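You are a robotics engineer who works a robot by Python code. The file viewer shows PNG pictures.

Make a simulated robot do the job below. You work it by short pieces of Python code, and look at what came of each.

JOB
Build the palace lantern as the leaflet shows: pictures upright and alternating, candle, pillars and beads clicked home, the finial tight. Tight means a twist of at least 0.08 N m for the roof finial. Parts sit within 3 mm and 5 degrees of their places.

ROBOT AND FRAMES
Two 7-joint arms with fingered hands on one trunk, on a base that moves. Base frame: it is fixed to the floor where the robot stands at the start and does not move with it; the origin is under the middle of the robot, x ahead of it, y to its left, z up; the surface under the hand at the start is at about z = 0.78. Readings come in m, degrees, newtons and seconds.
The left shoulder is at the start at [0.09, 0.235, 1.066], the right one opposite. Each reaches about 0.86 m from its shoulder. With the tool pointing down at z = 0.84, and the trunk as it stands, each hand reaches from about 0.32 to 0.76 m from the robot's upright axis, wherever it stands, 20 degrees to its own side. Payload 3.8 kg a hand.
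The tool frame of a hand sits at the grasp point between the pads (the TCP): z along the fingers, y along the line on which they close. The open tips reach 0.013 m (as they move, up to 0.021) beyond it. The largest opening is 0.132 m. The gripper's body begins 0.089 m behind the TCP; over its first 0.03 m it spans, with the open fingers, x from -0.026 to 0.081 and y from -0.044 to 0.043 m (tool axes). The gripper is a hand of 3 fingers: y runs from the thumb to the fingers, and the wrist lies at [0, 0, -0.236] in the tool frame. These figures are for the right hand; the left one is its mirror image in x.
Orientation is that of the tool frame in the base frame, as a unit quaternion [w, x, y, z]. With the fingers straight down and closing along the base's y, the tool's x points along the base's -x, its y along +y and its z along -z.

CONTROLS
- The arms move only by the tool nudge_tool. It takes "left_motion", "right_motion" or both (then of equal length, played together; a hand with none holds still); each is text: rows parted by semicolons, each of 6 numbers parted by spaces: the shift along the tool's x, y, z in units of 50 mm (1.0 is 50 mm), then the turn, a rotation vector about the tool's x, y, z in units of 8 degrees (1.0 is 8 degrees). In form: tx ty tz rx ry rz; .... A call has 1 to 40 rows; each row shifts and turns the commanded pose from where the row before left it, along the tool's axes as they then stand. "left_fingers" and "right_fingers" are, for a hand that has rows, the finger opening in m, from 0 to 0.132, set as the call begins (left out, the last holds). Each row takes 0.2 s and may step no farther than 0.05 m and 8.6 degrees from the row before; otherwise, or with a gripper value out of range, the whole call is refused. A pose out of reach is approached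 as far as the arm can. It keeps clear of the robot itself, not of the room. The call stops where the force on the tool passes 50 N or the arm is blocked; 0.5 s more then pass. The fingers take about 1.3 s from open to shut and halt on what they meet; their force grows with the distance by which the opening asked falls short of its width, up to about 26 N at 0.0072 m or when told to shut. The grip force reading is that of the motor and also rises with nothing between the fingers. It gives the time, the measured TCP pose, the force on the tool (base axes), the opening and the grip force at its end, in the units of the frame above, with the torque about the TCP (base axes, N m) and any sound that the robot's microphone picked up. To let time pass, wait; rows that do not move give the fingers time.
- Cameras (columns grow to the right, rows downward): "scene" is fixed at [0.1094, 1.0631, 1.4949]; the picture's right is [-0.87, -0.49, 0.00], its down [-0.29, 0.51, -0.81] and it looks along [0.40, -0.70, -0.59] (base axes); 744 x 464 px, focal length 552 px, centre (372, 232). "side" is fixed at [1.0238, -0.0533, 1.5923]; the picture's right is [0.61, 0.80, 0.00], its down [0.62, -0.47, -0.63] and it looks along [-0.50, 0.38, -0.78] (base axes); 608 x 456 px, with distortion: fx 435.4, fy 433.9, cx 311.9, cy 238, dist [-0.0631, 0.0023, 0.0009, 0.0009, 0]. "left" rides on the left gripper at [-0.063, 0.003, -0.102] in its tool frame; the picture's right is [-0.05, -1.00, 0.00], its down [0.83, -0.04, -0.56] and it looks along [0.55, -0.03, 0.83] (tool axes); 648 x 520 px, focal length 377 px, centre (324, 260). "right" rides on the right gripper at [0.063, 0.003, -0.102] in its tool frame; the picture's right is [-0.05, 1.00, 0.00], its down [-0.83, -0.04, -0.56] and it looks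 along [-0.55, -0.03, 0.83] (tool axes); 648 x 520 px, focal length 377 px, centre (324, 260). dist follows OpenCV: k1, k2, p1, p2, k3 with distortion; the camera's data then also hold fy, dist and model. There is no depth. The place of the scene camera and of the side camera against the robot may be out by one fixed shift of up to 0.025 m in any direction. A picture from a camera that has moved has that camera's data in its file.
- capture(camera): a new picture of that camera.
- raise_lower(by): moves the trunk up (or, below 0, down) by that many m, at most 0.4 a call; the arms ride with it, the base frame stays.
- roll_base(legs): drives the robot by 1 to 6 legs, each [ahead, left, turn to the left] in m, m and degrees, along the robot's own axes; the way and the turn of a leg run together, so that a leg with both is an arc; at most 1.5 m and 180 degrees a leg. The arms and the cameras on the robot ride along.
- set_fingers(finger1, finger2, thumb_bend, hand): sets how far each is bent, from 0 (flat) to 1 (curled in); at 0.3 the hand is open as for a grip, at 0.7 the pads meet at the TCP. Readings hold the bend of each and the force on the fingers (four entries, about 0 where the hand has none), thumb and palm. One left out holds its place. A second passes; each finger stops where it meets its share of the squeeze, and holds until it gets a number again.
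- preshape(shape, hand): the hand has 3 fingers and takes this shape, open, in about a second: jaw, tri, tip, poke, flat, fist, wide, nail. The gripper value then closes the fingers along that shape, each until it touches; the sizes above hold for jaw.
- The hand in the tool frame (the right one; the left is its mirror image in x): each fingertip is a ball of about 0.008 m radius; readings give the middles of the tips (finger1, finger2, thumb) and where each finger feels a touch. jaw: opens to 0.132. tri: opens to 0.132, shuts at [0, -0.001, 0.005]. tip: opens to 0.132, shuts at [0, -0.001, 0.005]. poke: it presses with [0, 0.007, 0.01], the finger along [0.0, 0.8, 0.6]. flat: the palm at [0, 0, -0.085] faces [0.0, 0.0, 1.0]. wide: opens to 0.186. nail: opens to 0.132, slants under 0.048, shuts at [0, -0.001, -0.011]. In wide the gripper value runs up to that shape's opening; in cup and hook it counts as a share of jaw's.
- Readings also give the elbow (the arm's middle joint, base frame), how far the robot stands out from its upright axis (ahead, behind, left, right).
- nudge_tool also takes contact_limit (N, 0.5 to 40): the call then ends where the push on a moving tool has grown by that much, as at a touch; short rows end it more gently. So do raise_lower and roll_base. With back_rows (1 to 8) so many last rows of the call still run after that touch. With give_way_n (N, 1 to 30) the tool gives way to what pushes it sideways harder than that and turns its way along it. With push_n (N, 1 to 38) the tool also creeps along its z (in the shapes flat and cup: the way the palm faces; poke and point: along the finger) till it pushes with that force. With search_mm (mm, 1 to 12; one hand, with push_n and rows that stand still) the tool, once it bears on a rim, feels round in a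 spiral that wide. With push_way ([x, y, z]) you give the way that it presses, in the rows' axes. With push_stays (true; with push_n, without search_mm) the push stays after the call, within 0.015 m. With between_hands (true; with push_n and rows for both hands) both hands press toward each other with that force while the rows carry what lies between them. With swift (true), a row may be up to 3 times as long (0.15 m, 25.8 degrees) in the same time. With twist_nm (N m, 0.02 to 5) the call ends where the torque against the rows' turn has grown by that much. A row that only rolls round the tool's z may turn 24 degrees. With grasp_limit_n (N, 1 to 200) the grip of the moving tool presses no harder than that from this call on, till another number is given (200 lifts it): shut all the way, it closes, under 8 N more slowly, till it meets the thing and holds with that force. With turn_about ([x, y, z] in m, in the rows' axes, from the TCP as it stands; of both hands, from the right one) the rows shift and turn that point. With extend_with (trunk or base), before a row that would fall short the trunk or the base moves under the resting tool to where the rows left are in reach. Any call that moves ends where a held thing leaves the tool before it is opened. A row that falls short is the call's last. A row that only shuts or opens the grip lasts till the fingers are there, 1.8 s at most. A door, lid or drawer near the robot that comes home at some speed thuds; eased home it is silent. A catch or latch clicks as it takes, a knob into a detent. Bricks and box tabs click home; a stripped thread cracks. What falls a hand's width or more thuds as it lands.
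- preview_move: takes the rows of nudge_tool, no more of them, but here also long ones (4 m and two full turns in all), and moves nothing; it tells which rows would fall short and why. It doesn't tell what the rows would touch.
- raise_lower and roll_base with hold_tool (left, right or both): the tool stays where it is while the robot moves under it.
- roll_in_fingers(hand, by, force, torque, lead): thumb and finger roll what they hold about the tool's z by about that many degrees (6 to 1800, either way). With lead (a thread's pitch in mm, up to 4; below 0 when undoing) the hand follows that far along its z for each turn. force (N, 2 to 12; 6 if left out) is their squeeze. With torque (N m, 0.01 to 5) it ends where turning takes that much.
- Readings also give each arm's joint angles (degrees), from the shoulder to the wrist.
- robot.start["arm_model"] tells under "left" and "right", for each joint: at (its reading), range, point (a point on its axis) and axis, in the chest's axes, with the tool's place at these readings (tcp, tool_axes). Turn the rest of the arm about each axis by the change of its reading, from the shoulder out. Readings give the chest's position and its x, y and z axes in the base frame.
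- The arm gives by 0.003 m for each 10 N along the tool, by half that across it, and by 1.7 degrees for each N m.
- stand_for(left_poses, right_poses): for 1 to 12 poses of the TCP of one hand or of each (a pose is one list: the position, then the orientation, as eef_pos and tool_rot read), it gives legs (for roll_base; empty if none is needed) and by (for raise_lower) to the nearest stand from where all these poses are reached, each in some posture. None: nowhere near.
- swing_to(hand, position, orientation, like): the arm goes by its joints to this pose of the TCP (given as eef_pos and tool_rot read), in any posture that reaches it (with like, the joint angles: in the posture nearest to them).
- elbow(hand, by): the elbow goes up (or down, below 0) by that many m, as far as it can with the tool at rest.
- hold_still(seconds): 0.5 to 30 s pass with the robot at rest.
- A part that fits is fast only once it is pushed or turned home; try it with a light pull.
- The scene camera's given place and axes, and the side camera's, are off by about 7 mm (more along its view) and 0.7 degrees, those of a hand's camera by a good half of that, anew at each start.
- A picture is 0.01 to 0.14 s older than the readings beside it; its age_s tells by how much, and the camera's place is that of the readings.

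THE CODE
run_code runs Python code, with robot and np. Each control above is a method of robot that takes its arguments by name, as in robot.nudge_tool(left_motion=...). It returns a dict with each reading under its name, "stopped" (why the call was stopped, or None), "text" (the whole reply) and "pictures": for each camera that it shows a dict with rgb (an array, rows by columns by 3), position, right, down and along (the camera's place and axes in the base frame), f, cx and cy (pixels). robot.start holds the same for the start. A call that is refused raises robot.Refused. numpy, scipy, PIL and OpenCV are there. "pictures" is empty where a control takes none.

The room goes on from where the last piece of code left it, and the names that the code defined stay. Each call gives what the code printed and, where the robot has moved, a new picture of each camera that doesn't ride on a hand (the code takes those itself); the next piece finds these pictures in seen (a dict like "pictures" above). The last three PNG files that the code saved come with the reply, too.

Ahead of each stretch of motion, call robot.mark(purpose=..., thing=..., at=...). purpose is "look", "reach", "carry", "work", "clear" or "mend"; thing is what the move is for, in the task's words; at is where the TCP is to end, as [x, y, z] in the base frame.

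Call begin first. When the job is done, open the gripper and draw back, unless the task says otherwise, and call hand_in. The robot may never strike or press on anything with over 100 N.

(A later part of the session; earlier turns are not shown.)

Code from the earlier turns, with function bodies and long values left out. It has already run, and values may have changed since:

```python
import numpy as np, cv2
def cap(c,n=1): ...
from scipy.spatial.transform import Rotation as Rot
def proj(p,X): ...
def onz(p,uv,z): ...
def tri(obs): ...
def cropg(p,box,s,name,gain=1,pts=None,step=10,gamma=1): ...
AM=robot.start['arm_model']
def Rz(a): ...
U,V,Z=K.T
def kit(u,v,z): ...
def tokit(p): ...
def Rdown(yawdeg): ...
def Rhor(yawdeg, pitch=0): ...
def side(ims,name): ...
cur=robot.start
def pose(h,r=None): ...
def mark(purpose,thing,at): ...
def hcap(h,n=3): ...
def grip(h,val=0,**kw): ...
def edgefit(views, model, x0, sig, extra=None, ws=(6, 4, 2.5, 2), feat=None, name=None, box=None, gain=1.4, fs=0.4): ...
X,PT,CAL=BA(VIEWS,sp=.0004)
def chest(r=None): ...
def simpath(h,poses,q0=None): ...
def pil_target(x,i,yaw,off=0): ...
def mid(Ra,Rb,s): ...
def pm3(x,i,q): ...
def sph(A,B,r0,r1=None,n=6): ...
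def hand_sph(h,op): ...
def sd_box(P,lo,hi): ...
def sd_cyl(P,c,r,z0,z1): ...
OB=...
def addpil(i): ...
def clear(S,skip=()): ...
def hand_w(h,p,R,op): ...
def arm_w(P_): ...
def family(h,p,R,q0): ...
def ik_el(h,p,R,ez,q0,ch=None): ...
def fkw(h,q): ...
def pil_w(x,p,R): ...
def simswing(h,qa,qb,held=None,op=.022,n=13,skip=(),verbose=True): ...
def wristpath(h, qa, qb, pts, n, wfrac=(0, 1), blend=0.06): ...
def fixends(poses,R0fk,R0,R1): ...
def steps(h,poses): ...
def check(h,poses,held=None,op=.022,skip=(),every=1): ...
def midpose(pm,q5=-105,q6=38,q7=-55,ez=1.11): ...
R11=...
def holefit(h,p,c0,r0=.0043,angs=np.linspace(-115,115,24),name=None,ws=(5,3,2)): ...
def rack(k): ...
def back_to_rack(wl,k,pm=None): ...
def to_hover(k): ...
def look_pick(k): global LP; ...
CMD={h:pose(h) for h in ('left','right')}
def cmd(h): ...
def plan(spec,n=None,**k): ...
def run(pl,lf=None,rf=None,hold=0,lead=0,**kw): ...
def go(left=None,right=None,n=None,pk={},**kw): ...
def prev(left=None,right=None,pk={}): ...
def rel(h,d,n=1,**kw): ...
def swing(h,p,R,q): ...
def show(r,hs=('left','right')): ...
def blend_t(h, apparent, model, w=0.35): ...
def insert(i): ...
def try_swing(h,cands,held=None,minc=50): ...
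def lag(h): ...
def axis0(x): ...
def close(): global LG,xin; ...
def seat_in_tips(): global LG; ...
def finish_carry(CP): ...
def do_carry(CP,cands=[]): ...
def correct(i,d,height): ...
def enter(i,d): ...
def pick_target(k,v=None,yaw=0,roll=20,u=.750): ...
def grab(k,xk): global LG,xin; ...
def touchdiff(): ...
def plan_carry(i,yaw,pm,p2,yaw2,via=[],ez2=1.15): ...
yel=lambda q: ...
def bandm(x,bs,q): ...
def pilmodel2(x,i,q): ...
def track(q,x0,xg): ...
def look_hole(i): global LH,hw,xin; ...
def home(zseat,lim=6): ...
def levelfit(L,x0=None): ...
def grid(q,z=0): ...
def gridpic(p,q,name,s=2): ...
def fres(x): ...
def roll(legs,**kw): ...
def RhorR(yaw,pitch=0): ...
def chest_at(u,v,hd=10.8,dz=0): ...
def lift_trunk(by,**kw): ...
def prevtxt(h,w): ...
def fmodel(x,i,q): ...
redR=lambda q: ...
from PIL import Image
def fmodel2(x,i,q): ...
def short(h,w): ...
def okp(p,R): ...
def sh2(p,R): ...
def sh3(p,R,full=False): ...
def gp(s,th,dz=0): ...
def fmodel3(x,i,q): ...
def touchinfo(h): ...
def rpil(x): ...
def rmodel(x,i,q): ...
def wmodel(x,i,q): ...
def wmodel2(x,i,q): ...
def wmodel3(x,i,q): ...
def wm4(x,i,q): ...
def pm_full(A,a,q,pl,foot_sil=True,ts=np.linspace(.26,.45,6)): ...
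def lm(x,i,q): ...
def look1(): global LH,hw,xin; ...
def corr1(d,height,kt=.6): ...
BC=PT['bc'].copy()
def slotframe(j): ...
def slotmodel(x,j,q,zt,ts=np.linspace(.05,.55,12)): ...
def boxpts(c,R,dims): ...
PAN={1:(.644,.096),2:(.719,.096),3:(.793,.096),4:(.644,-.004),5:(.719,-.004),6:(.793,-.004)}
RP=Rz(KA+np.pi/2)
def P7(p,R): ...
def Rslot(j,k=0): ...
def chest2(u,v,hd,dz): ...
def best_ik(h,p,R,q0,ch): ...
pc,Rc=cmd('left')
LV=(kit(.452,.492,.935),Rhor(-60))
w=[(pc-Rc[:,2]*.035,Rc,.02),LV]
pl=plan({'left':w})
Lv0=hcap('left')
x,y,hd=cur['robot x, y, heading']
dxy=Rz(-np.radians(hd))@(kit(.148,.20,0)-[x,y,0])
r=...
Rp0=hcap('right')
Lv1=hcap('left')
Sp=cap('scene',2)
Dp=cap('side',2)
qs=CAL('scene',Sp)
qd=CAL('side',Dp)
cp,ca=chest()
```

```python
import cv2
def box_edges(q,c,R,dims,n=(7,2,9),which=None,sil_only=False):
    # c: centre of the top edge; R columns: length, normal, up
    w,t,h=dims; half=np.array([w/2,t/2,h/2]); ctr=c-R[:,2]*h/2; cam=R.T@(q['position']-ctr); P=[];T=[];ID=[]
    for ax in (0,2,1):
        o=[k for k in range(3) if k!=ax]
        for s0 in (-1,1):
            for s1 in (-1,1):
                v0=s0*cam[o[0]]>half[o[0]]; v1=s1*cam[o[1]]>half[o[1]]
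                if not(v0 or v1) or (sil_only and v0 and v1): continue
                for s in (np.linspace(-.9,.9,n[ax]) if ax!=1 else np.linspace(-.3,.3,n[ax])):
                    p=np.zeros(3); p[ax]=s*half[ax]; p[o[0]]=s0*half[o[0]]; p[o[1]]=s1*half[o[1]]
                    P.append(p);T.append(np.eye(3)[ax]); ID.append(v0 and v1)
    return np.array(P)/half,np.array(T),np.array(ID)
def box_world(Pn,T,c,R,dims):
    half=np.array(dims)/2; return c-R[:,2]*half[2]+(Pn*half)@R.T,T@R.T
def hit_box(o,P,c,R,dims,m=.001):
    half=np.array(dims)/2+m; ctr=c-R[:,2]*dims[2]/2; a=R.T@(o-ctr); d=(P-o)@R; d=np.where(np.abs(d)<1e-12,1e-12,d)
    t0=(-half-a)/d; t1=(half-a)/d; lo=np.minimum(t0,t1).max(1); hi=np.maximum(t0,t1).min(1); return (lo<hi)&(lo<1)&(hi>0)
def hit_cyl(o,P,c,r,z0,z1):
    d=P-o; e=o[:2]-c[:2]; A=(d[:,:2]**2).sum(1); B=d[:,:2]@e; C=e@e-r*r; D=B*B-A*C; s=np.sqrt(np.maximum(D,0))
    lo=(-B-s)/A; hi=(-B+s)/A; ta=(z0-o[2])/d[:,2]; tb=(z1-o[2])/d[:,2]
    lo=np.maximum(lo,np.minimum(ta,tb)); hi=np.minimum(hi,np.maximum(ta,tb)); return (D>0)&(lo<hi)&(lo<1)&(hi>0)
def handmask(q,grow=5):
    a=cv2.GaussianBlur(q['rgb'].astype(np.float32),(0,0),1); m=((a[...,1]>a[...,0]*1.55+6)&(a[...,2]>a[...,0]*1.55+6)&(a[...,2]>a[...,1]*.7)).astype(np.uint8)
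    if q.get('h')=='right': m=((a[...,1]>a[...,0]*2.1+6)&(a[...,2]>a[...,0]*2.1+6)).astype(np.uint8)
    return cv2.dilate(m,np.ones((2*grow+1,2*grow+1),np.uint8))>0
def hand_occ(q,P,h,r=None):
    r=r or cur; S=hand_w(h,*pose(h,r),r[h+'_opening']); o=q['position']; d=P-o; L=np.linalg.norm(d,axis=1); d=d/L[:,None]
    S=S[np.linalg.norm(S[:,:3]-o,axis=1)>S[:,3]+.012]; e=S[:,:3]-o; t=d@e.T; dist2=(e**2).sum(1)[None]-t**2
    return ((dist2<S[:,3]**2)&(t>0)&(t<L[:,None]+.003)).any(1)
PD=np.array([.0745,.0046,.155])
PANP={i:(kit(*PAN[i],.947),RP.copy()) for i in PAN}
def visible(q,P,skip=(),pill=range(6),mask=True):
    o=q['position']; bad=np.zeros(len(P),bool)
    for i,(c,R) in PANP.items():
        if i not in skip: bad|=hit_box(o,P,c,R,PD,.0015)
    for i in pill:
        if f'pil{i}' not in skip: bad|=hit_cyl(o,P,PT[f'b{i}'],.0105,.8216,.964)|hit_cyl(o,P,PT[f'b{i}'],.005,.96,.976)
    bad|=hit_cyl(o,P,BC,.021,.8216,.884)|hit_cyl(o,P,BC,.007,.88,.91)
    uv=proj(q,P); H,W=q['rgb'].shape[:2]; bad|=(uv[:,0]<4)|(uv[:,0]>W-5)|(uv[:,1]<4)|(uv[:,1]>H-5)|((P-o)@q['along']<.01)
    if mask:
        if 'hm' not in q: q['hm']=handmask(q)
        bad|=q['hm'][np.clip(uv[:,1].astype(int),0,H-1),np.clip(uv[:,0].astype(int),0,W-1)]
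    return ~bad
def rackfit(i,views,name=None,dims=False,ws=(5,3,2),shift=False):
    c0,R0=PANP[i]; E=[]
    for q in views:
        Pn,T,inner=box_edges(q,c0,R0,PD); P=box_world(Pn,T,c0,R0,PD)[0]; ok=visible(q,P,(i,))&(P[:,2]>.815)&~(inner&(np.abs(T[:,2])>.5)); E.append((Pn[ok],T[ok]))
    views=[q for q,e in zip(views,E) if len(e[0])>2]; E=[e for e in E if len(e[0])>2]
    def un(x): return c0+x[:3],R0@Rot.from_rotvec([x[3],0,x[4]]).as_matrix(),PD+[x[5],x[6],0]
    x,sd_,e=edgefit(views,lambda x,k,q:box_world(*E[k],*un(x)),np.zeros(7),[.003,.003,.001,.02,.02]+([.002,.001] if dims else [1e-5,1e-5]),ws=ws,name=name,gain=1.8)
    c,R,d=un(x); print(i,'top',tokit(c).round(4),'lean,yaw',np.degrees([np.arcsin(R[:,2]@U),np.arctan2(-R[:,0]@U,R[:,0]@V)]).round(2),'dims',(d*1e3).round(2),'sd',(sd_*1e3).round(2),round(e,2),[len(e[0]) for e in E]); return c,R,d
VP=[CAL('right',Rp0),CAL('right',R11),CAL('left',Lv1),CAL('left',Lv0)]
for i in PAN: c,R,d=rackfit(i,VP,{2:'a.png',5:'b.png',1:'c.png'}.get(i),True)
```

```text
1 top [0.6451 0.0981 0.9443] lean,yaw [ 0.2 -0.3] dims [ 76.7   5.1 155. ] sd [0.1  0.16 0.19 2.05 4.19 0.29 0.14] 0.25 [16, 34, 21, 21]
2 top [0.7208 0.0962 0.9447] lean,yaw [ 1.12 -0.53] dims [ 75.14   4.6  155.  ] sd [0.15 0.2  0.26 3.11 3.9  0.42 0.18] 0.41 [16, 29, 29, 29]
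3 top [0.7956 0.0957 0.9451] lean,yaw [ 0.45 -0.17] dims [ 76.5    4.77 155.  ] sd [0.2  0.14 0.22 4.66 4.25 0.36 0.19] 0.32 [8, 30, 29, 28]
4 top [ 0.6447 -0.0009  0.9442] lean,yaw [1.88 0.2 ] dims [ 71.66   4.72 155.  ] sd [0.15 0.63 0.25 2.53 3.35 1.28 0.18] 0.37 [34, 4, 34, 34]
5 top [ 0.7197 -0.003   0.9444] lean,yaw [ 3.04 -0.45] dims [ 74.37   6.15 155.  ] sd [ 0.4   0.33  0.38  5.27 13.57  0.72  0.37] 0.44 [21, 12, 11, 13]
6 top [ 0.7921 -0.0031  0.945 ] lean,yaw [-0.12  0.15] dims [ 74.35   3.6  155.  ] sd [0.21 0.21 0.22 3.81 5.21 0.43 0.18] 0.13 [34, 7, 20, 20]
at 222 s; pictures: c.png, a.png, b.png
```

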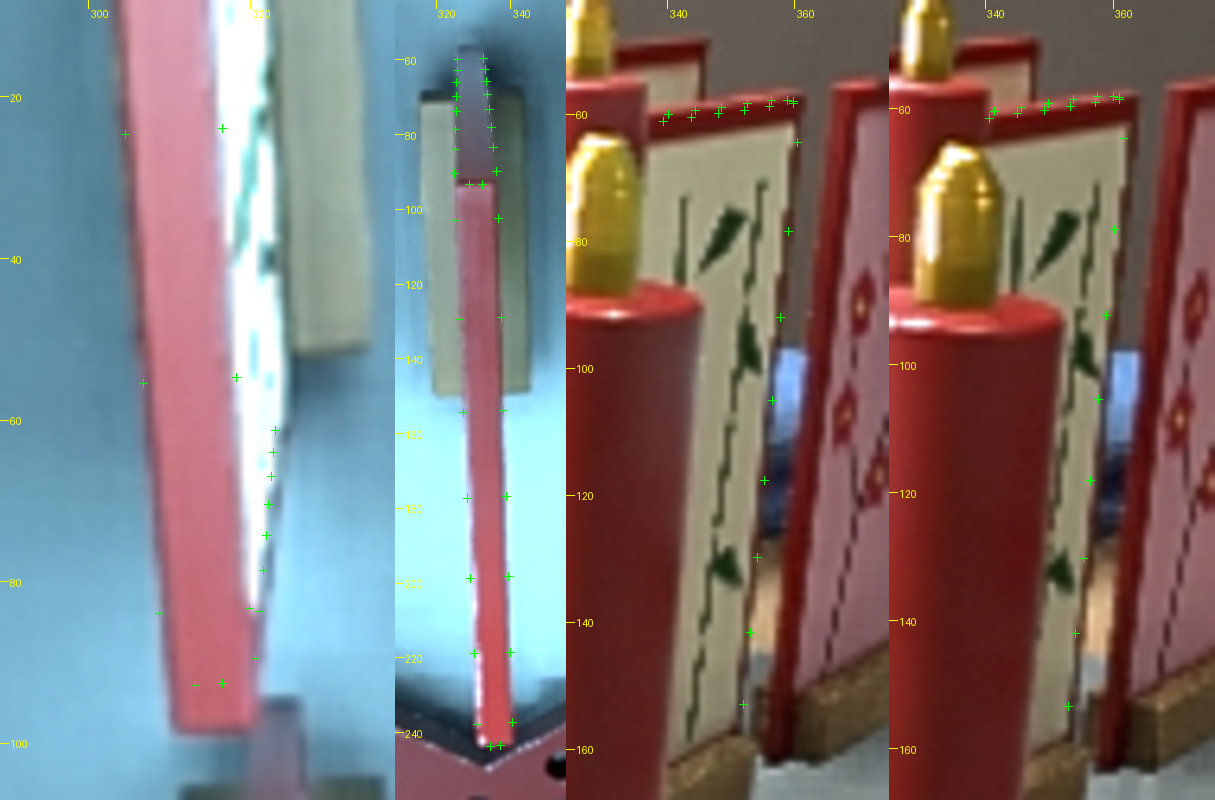

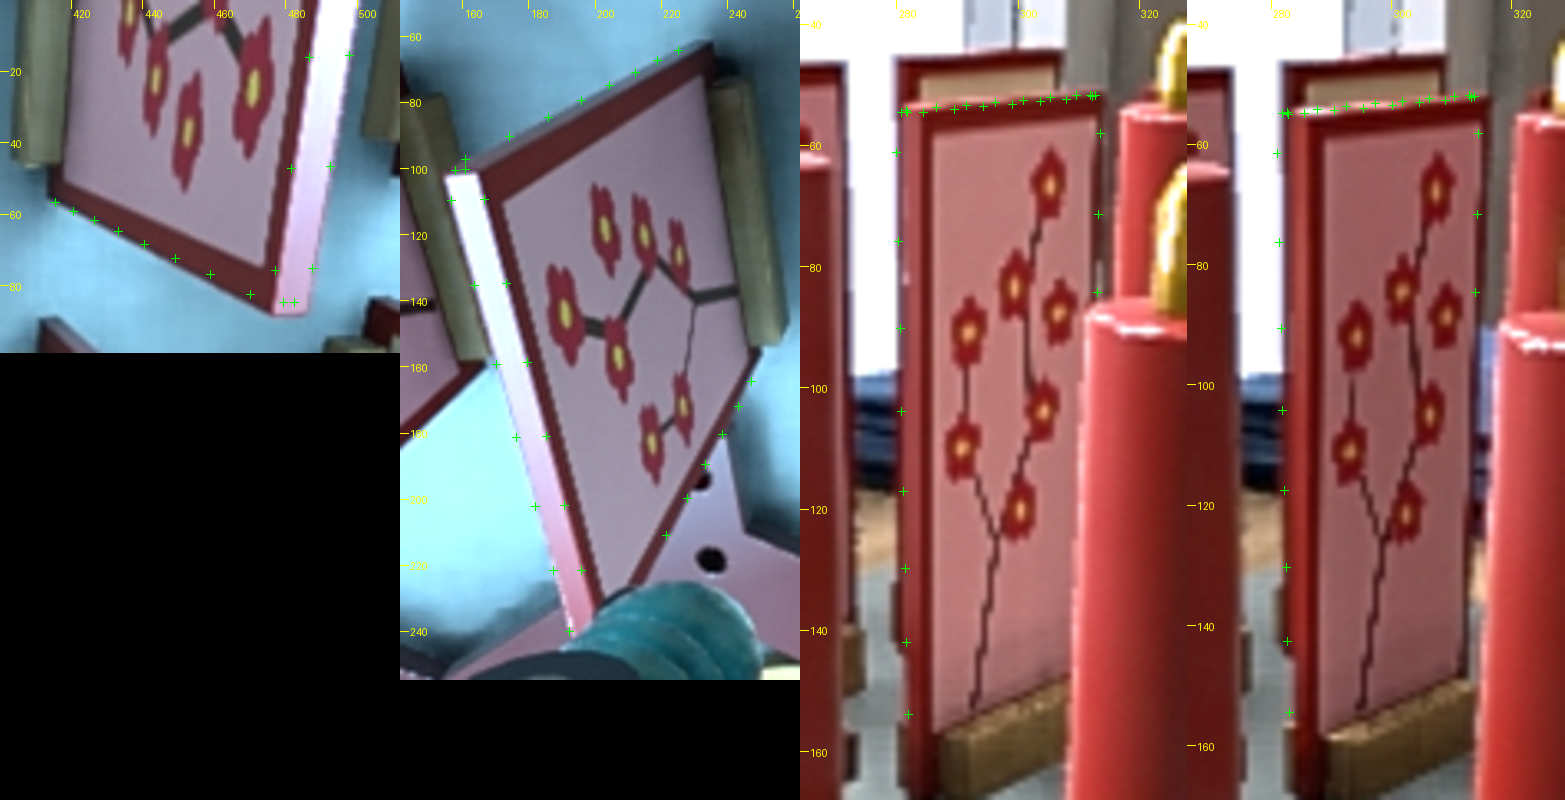

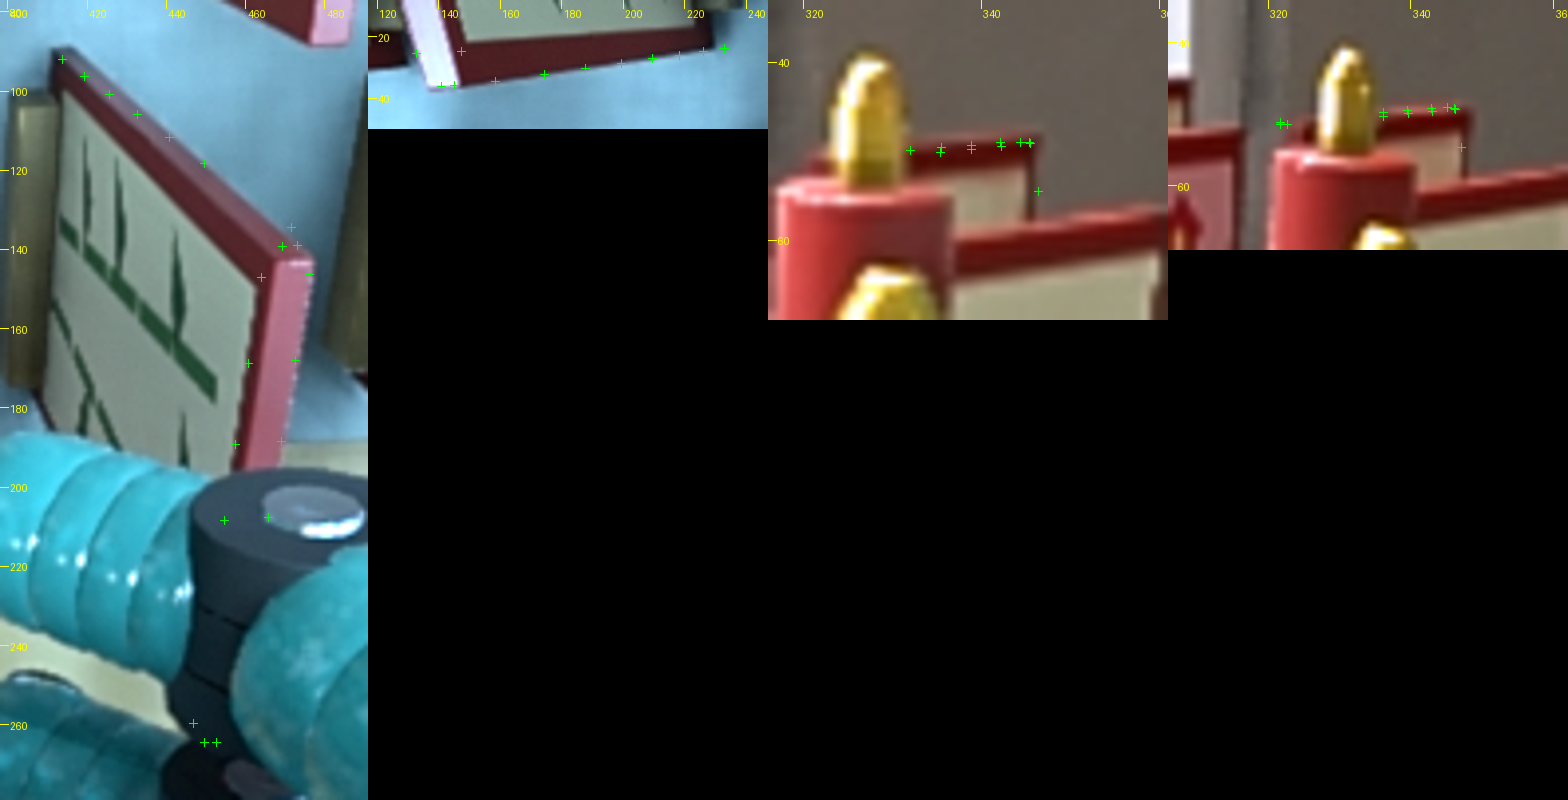

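```python
PD=np.array([.075,.0047,.155])
for i,c in {1:(.645,.097),2:(.720,.096),3:(.795,.096),4:(.645,-.003),5:(.720,-.003),6:(.794,-.003)}.items(): PAN[i]=c; PANP[i]=(kit(*c,.9455),RP.copy())
def Rx(d): return Rot.from_rotvec([np.radians(d),0,0]).as_matrix()
def Ry(d): return Rot.from_rotvec([0,np.radians(d),0]).as_matrix()
PRE=-2.5; GD=.040; GY=-.0005
def pan_grasp(i,above=0):
    c,R=PANP[i]; Rt=np.c_[R[:,0],-R[:,1],-R[:,2]]@Rx(PRE); return c-R[:,2]*(GD+.0045-above)-Rt@[0,GY,.0045],Rt
p,R=pan_grasp(1,.068); print(tokit(p),(R.T@Rdown(-90)).round(2))
mark('reach','bamboo panel',pan_grasp(1)[0])
r=go(right=[(p,R)],left=[cmd('left')],rf=.022,lf=.09,n=5)
Ra1=hcap('right'); Lv2=hcap('left')
c,R,d=rackfit(1,[CAL('right',Ra1)],'b.png',True)
side([Image.fromarray(Ra1['rgb']),Image.fromarray(Lv2['rgb'])],'a.png')
```

```text
[0.6453 0.097  0.9735] [[ 1.    0.    0.  ]
 [-0.    1.   -0.04]
 [-0.    0.04  1.  ]]
t 223.1 stopped: 
  left kit [0.4476 0.4908 0.9344] F [-1.2, 0.3, 0.4] T [0.01, 0.01, -0.03] open 0.085 grip 0.1 q [86, 98, -146, 116, -132, -72, -89]
  right kit [0.647  0.096  0.9748] F [-0.3, 0.4, 0.0] T [0.03, -0.03, 0.02] open 0.0216 grip 0.1 q [100, 49, -74, 93, 94, -88, 66]
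   lag left [-0.1 -0.1  0.4] [-0.   -0.   -0.15]
   lag right [ 1.7 -1.   1.3] [-0.08 -0.1   0.07]
1 top [0.6458 0.0958 0.9454] lean,yaw [-0.62  0.48] dims [ 73.58   4.92 155.  ] sd [0.36 1.63 1.64 1.92 2.8  2.97 0.19] 0.13 [34]
at 223 s; pictures: scene, side, b.png, a.png
```

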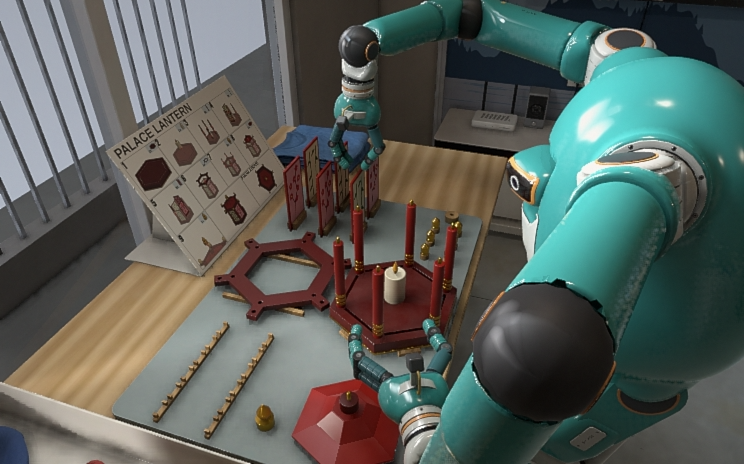

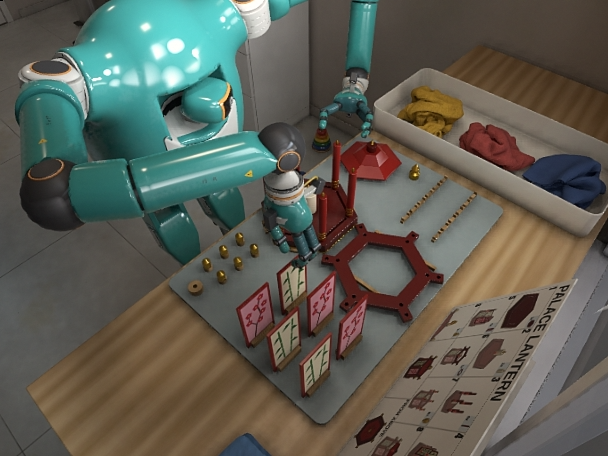

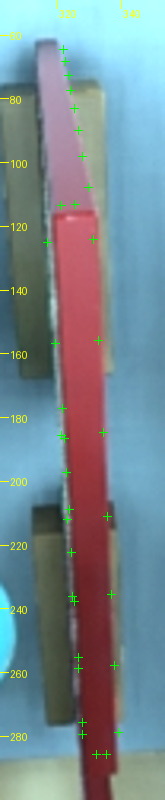

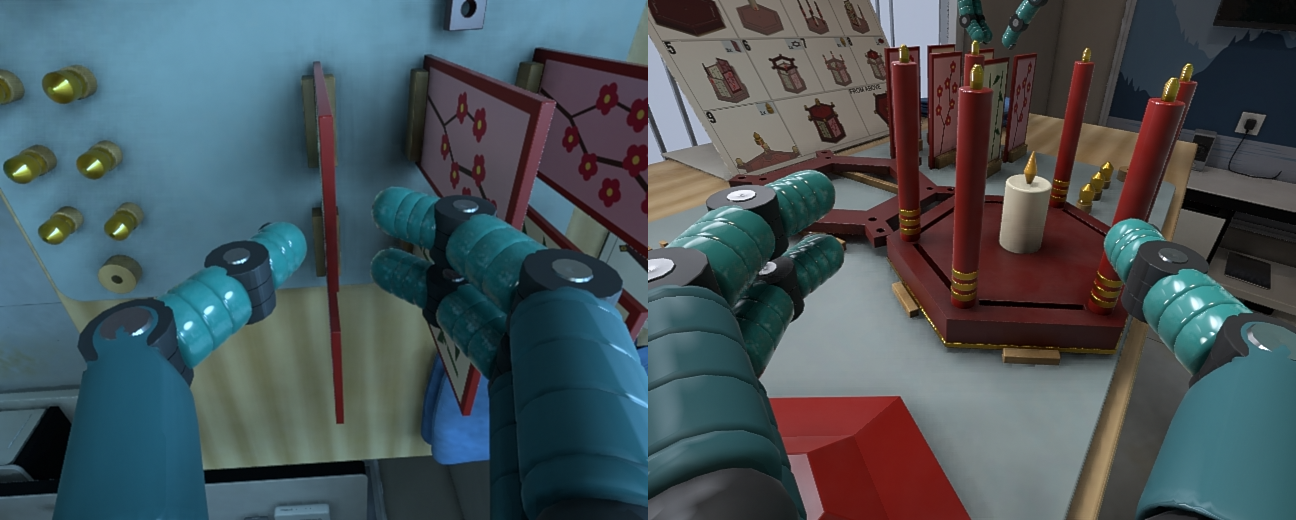

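```python
q=CAL('right',Ra1)
side([cropg(Ra1,(300,50,350,130),10,None,1.6),cropg(Ra1,(310,275,360,345),10,None,1.6),cropg(Ra1,(520,85,570,125),12,None,1.6)],'a.png')
for z in (.9455,.947,.944):
    a_,b_=onz(q,(322.3,116),z),onz(q,(331,292),z); print(z,tokit(a_).round(4),tokit(b_).round(4),np.linalg.norm(a_-b_).round(4))
qa,qb=CAL('right',Rp0),CAL('right',R11)
print(tri([(q,(331,292)),(qa,(315.3,99))]),tri([(q,(331,292)),(qb,(330.4,93))]),tri([(qa,(315.3,99)),(qb,(330.4,93))]),tri([(q,(322.3,116)),(qb,(335.5,244))]))
print(X[:24])
```

```text
0.9455 [0.6451 0.1317 0.9455] [0.6447 0.0556 0.9455] 0.0762
0.947 [0.645  0.1321 0.947 ] [0.6447 0.0568 0.947 ] 0.0753
0.944 [0.6451 0.1314 0.944 ] [0.6447 0.0544 0.944 ] 0.077
(array([0.6226, 0.1775, 0.9481]), [array([ 0.47, -0.09]), array([-0.46,  0.08])]) (array([0.6224, 0.1785, 0.9494]), [array([ 0.46, -0.04]), array([ 0.48, -0.04])]) (array([0.6228, 0.1782, 0.9516]), [array([-0.21, -0.01]), array([-0.23, -0.02])]) (array([0.6089, 0.2515, 0.9505]), [array([ 0.86, -0.08]), array([ 0.53, -0.04])])
[ 0.0036 -0.0027 -0.005   0.0037  0.0007  0.0056  0.0036  0.0015  0.0037  0.0035 -0.002   0.0037 -0.0002  0.0017 -0.0025  0.0005 -0.0007 -0.0044 -0.0033
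 -0.0015 -0.0034 -0.0018 -0.0071 -0.0013]
at 223 s; pictures: a.png
```

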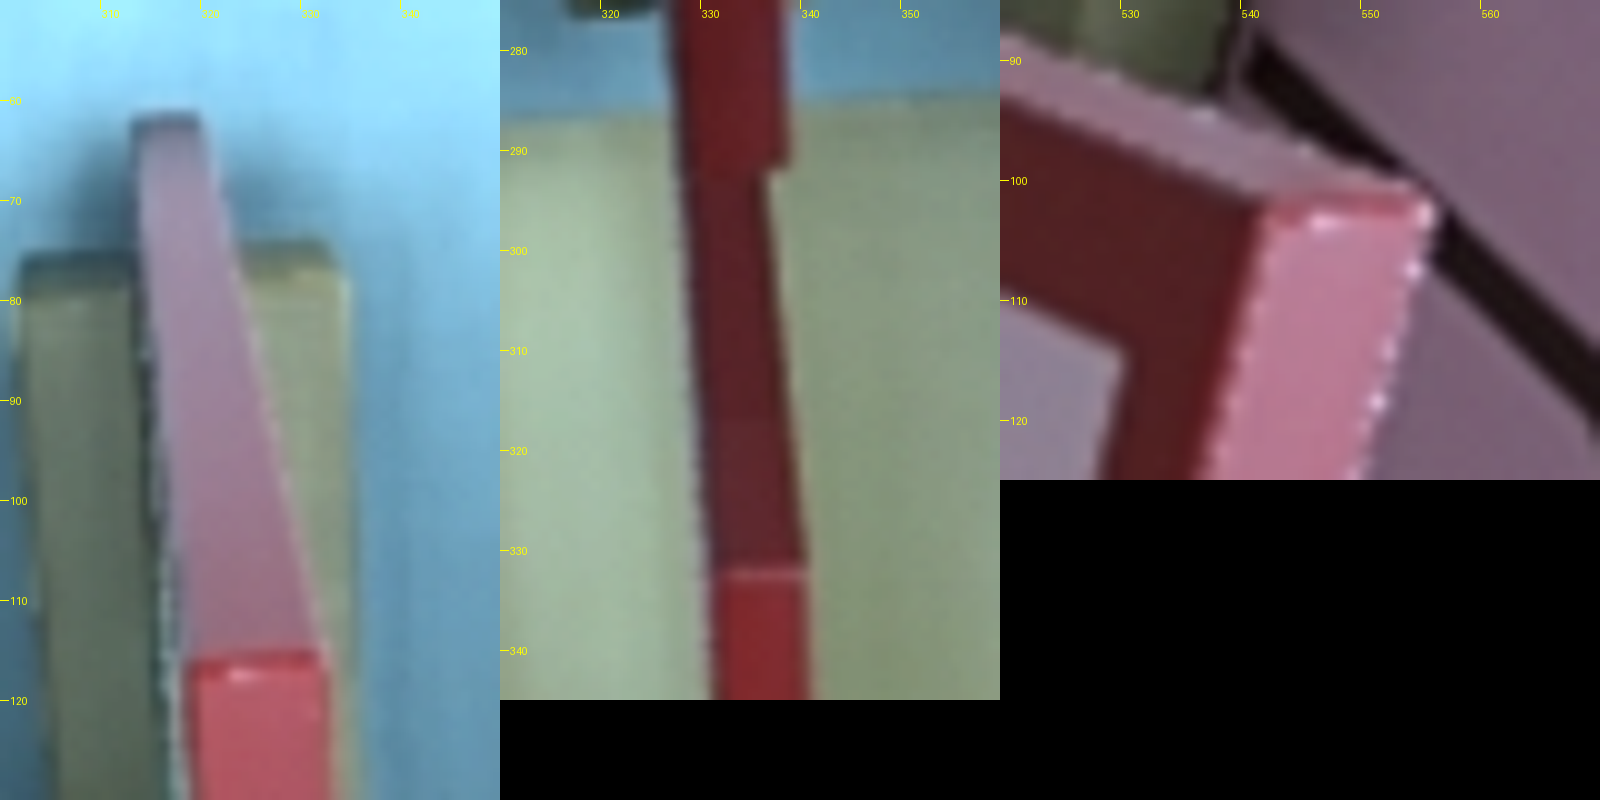

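```python
def sync(h): CMD[h]=pose(h)
PD=np.array([.074,.0047,.157])
for i in PAN: PANP[i]=(kit(PAN[i][0],PAN[i][1]-.001,.948),RP.copy())
PANP[1]=(kit(.6449,.0952,.948),RP.copy())
sync('right'); p,R=pan_grasp(1)
r=go(right=[(p+[0,0,.045],R),(p,R)],pk=dict(v=.022),hold=1)
Rb1=hcap('right'); touchinfo('right')
q=CAL('right',Rb1); c,Rp=PANP[1]
cropg(Rb1,(150,0,500,520),2,'a.png',1.5,proj(q,boxpts(c,Rp,PD)),step=50)
```

```text
t 224.6 stopped: 
  right kit [0.6439 0.0958 0.9083] F [-1.3, -0.2, -0.6] T [0.0, 0.01, -0.01] open 0.0216 grip 0.2 q [94, 48, -78, 94, 88, -82, 66]
   lag right [-1.3  0.6  0.3] [-0.08 -0.1   0.07]
right open 0.0216 forces [0.0, 0.0, 0.0, 0.0, 0.0, 0.0] 
 tips [[12.1, 18.5, 5.5], [-11.8, 18.9, 4.8], [-0.2, -19.8, 3.8]] 
 touch []
at 225 s; pictures: scene, side, a.png
```

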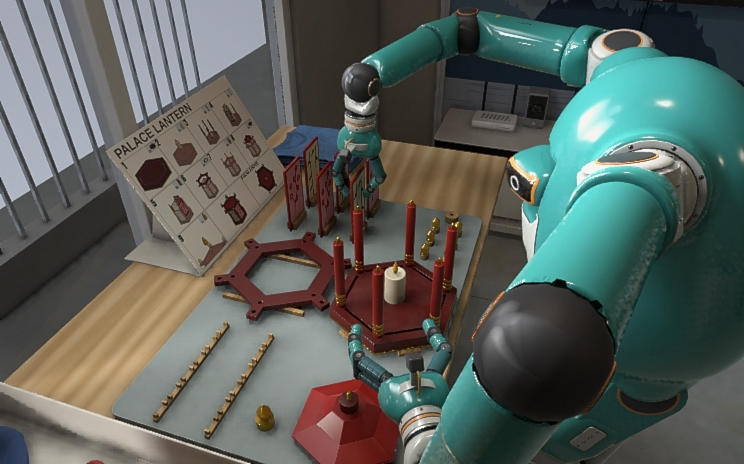

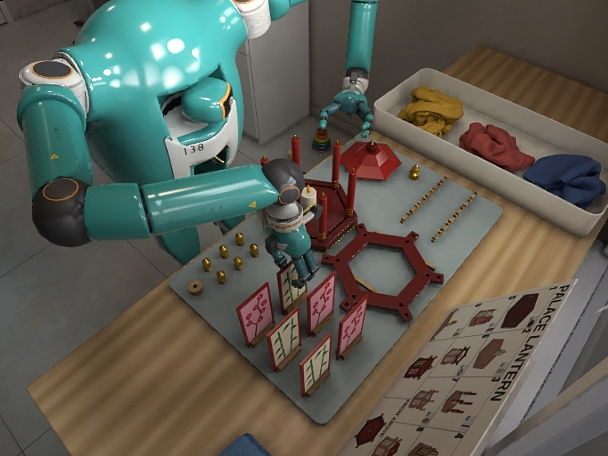

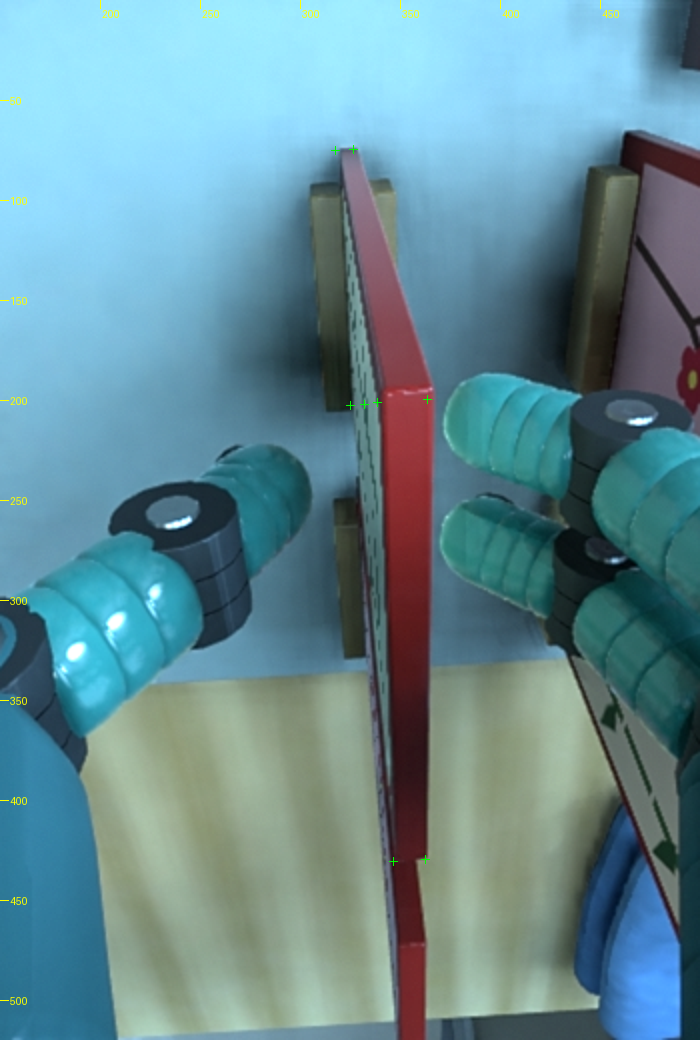

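```python
r=grip('right',0); touchinfo('right'); Rc1=hcap('right')
pc,Rc=cmd('right')
mark('carry','bamboo panel',np.r_[slotframe(5)[0][:2],.925])
r=go(right=[(pc+[0,0,.03],Rc,.01)],hold=2); touchinfo('right')
Rd1=hcap('right'); Ld1=hcap('left')
side([cropg(Rc1,(220,30,460,460),2,None,1.5,step=50),cropg(Rd1,(220,30,460,460),2,None,1.5,step=50),cropg(Ld1,(270,0,420,200),4,None,1.5,step=50)],'a.png')
```

```text
t 226.3 stopped: 
  right kit [0.644  0.0958 0.9084] F [0.19, 0.12, 0.16] T [0.02, -0.03, 0.0] open 0.0012 grip 25.8 q [94, 48, -78, 94, 88, -82, 66]
right open 0.0012 forces [12.8, 12.0, 0.0, 0.1, 24.5, 0.0] 
 tips [[11.8, 7.2, 5.0], [-12.1, 8.5, 4.2], [-0.1, -7.8, 3.2]] 
 touch [[10.4, 2.6, 5.6], [-11.8, 2.7, 4.5], [0.0, -2.1, 4.0]]
t 227.8 stopped: 
  right kit [0.6436 0.0956 0.9383] F [0.05, -0.39, -0.47] T [-0.03, 0.0, -0.01] open 0.0012 grip 25.6 q [97, 49, -76, 95, 91, -85, 66]
   lag right [-1.6  0.4  0.3] [-0.08 -0.1   0.07]
right open 0.0012 forces [12.4, 12.0, 0.1, 0.0, 24.8, 0.1] 
 tips [[11.8, 7.2, 5.0], [-12.1, 8.5, 4.2], [-0.1, -7.8, 3.2]] 
 touch [[11.7, 3.4, 4.7], [-11.5, 3.5, 4.4], [0.3, -2.5, 4.5]]
at 228 s; pictures: scene, side, a.png
```

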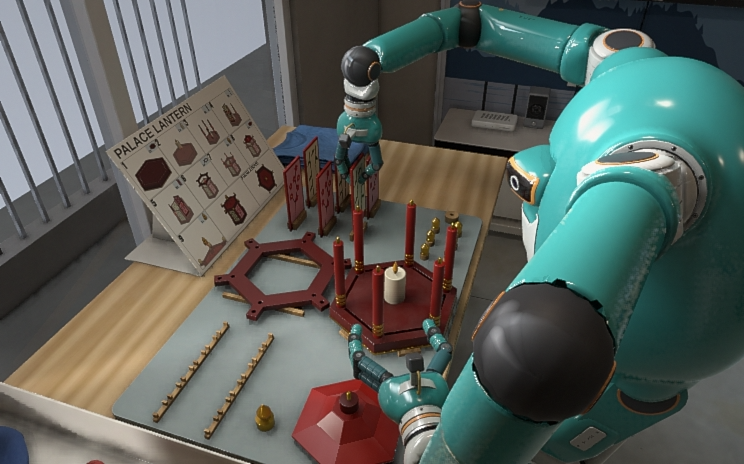

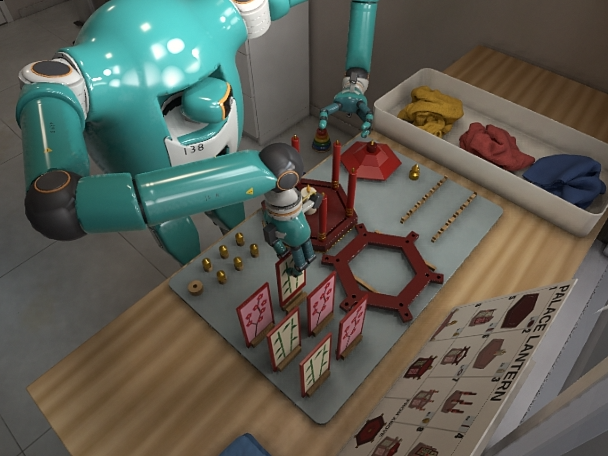

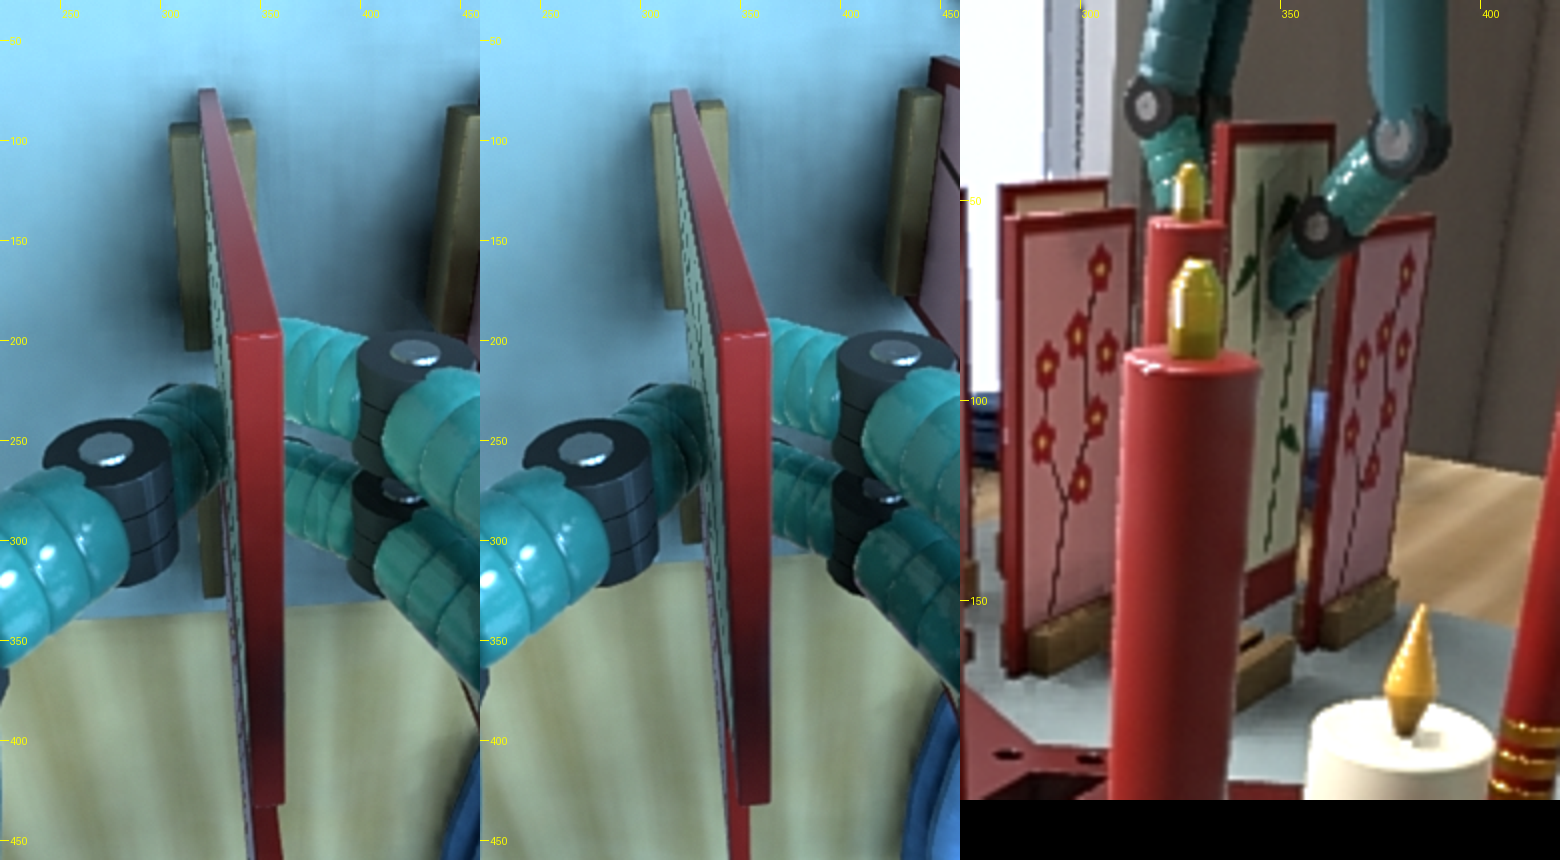

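```python
R_PT=np.diag([1.,-1,-1])   # panel axes (length, normal, up) in the right tool frame when hanging straight
def pan_tool(x):  # x: point of the panel's mid-plane GD+.0045 under its top edge (tool frame), tilt about x, about y, yaw
    R=Rot.from_rotvec(x[3:6]).as_matrix()@R_PT; return x[:3]+R[:,2]*(GD+.0045),R
def pan_world(x,pt,Rt): c,R=pan_tool(x); return pt+Rt@c,Rt@R
def pan_edges_hand(q,x,dims):
    c,R=pan_world(x,*q['tool']); w,t,h=dims; cam=R.T@(q['position']-c); E=[]
    for s in (-1,1):
        E+=[((a,s,1),(1,0,0)) for a in np.linspace(-.92,.9,9)]+[((1,s,b),(0,0,1)) for b in np.linspace(-.95,.9,12)]
    E+=[((1,s,1),(0,1,0)) for s in (-.5,0,.5)]+[((-1,s,1),(0,1,0)) for s in (-.5,0,.5)]+[((1,s,-1),(0,1,0)) for s in (-.3,.3)]
    return np.array([e[0] for e in E],float),np.array([e[1] for e in E],float)
def handfit(pic,x0,name=None,dims=False,ws=(6,4,2.5,1.5),sig=[.002,.001,.001,.03,.02,.02],occ=False):
    q=CAL('right',pic); Pn,T=pan_edges_hand(q,x0,PD)
    if occ:
        ok=visible(q,box_world(Pn,T,*pan_world(x0,*q['tool']),PD)[0],tuple(PANP),mask=False); Pn,T=Pn[ok],T[ok]
    x,sd_,e=edgefit([q],lambda x,i,q:box_world(Pn,T,*pan_world(x[:6],*q['tool']),PD+np.r_[x[6:9]]),np.r_[x0,0,0,0],list(sig)+([.001,.0005,.002] if dims else [1e-6]*3),ws=ws,name=name,gain=1.5)
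    print('in hand mm',(x[:3]*1e3).round(2),'deg',np.degrees(x[3:6]).round(2),'dims',((PD+x[6:])*1e3).round(2),'sd',(sd_[:3]*1e3).round(2),np.degrees(sd_[3:6]).round(2),'e',round(e,2),len(Pn)); return x[:6]
xp0=np.array([0,0,.0045,np.radians(2.5),0,0])
xb=handfit(Rb1,xp0+[0,.001,0,0,0,0],None,True); xc=handfit(Rc1,xp0+[0,.0005,0,0,0,0],'b.png',True); xp=handfit(Rd1,xc+[0,0,0,np.radians(1.1),0,0],'a.png',True)
for x,pic in ((xb,Rb1),(xc,Rc1),(xp,Rd1)):
    c,R=pan_world(x,*pic['tool']); print(tokit(c).round(4),np.degrees(tokit(R[:,2])[:2]).round(2),tokit(c-R[:,2]*PD[2]).round(4))
```

```text
in hand mm [0.35 1.27 4.4 ] deg [ 2.3  -0.19  0.13] dims [ 73.86   4.84 157.5 ] sd [0.98 0.07 0.99] [0.07 0.18 0.1 ] e 0.19 50
in hand mm [0.14 0.74 3.44] deg [ 2.1  -0.14 -0.35] dims [ 74.3    4.78 157.53] sd [1.21 0.07 1.21] [0.07 0.2  0.09] e 0.15 50
in hand mm [0.96 0.39 3.22] deg [ 3.44  0.6  -0.58] dims [ 74.62   4.91 140.71] sd [1.33 0.12 1.23] [0.12 0.51 0.11] e 0.12 50
[0.6451 0.0964 0.9485] [-0.29  0.27] [0.6459 0.0957 0.7915]
[0.6445 0.0962 0.9495] [-0.5   0.23] [0.6458 0.0955 0.7925]
[0.6448 0.0962 0.9796] [ 0.84 -0.5 ] [0.6425 0.0975 0.8226]
at 228 s; pictures: b.png, a.png
```

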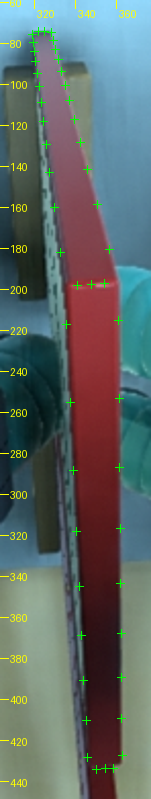

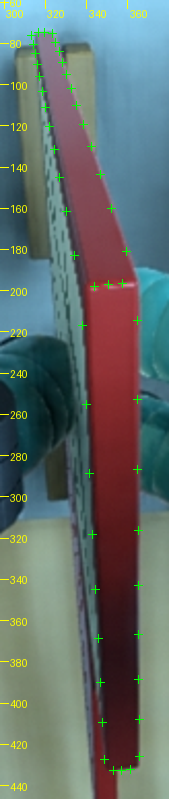

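```python
PD=np.array([.0742,.0046,.1575]); ZT=BC[2]+.001
xp=handfit(Rd1,xc+[0,0,0,np.radians(1.2),0,0],None,False,ws=(3,2,1.2),sig=[.001,.001,.0005,.03,.003,.02])
def slot_pose(j,x,hb,off=(0,0),zt=None):   # hand pose with the panel's bottom edge hb over the base top
    c,n,t=slotframe(j); t=t if t@V>0 else -t; Rp=np.c_[t,np.cross(Z,t),Z]; ct,Rt=pan_tool(x)
    R=Rp@Rt.T; top=np.r_[c[:2],(zt or ZT)+hb+PD[2]]+Rp[:,0]*off[0]+Rp[:,1]*off[1]; return top-R@ct,R
def pan_w(x,p,R):
    c,Rp=pan_world(x,p,R); return np.array([np.r_[c+Rp@[a*(PD[0]/2-.002),0,-b*(PD[2]-.002)],.0023] for a in np.linspace(-1,1,9) for b in np.linspace(0,1,9)])
OB.pop('P1'); PANP.pop(1)
pT,RT=slot_pose(0,xp,.163)
w=[(kit(.642,.10,1.02),cmd('right')[1]),(kit(.62,.16,pT[2]+.01),RT),(pT+[0,0,.005],RT),(pT,RT)]
print(prevtxt('right',w)); pl=plan({'right':w}); check('right',pl['right'],lambda p,R:pan_w(xp,p,R),.005)
```

```text
in hand mm [0.18 0.77 3.71] deg [ 3.   -0.16 -0.64] dims [ 74.2   4.6 157.5] sd [0.11 0.06 0.14] [0.09 0.06 0.12] e 0.19 50
(9, 'every row is in reach')
0 [0.644 0.097 0.963] [ 99.  49. -75.  94.  93. -87.  66.] e0 el1.21 (44, 'P2') (216, 'P4') (25, 'P4')
1 [0.642 0.101 1.009] [103.  50. -73.  94.  96. -91.  66.] e0 el1.23 (70, 'P4') (256, 'P4') (29, 'P4')
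2 [0.635 0.119 1.049] [107.  48. -71.  92. 100. -94.  68.] e0 el1.25 (111, 'P2') (288, 'P4') (48, 'P4')
3 [0.626 0.144 1.087] [112.  46. -72.  90. 103. -96.  70.] e0 el1.28 (141, 'pil5') (317, 'P4') (72, 'pil5')
4 [0.616 0.176 1.11 ] [117.  42. -73.  86. 106. -97.  72.] e0 el1.30 (139, 'pil5') (335, 'pil4') (48, 'pil5')
5 [0.606 0.221 1.11 ] [120.  35. -74.  83. 107. -96.  75.] e0 el1.30 (123, 'pil5') (325, 'pil4') (22, 'pil5')
6 [0.595 0.265 1.108] [122.  28. -74.  78. 107. -95.  78.] e0 el1.30 (119, 'pil5') (315, 'pil4') (15, 'pil5')
7 [0.587 0.297 1.107] [123.  23. -74.  73. 107. -95.  78.] e0 el1.30 (122, 'pil5') (308, 'pil4') (15, 'pil5')
8 [0.586 0.301 1.102] [123.  23. -75.  73. 107. -95.  79.] e0 el1.30 (118, 'pil5') (303, 'pil4') (13, 'pil5')
at 228 s; pictures: scene, side
```

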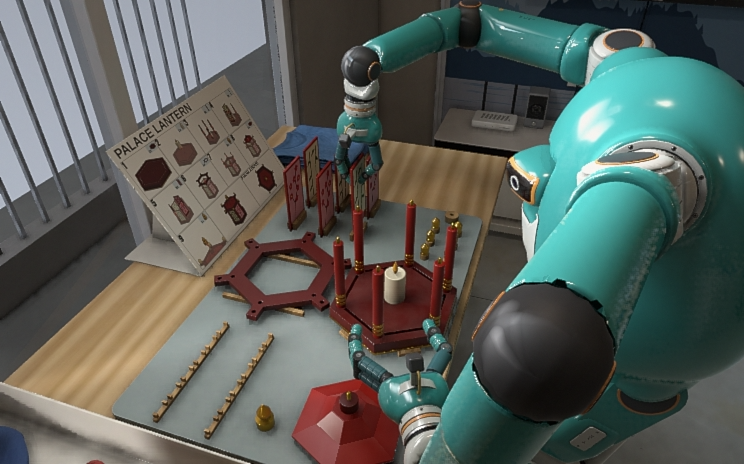

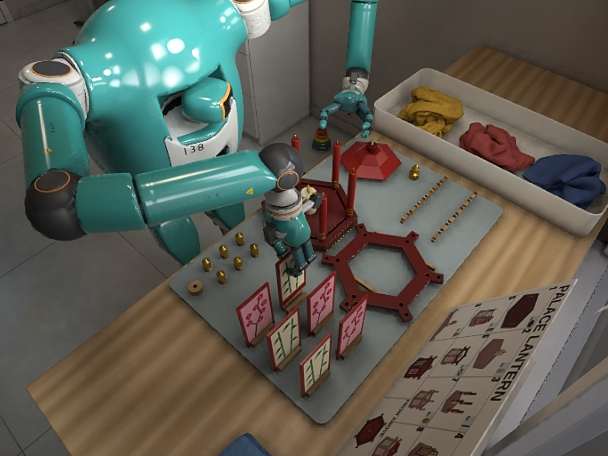

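```python
w=[(kit(.642,.10,1.03),cmd('right')[1]),(kit(.62,.16,pT[2]+.016),RT),(pT+[0,0,.008],RT),(pT,RT)]
mark('carry','bamboo panel',slot_pose(0,xp,-.01)[0])
r=go(right=w,hold=1); touchinfo('right')
Re1=hcap('right'); Le1=hcap('left')
xp1=handfit(Re1,xp,'b.png',False,ws=(4,2,1.2),sig=[.001,.001,.0005,.03,.003,.02])
side([cropg(Re1,(0,0,648,520),1.3,None,1.5,step=50),cropg(Le1,(0,0,648,520),1.3,None,1.5,step=50)],'a.png')
```

```text
t 230.2 stopped: 
  right kit [0.5861 0.3028 1.1026] F [-1.2, 0.2, 0.5] T [-0.02, -0.01, 0.0] open 0.0011 grip 25.9 q [120, 21, -70, 72, 103, -98, 80]
   lag right [-0.3  1.8  0.4] [-0.15  0.31 -0.22]
right open 0.0011 forces [12.2, 11.7, 0.0, 0.0, 24.0, 0.0] 
 tips [[11.8, 7.2, 5.0], [-12.1, 8.5, 4.2], [-0.1, -7.8, 3.2]] 
 touch [[10.8, 3.2, 4.9], [-12.3, 3.3, 4.2], [-0.9, -2.6, 3.7]]
in hand mm [0.31 0.58 3.56] deg [ 3.44 -0.07 -0.68] dims [ 74.2   4.6 157.5] sd [0.12 0.06 0.14] [0.07 0.07 0.1 ] e 0.18 50
at 230 s; pictures: scene, side, b.png, a.png
```

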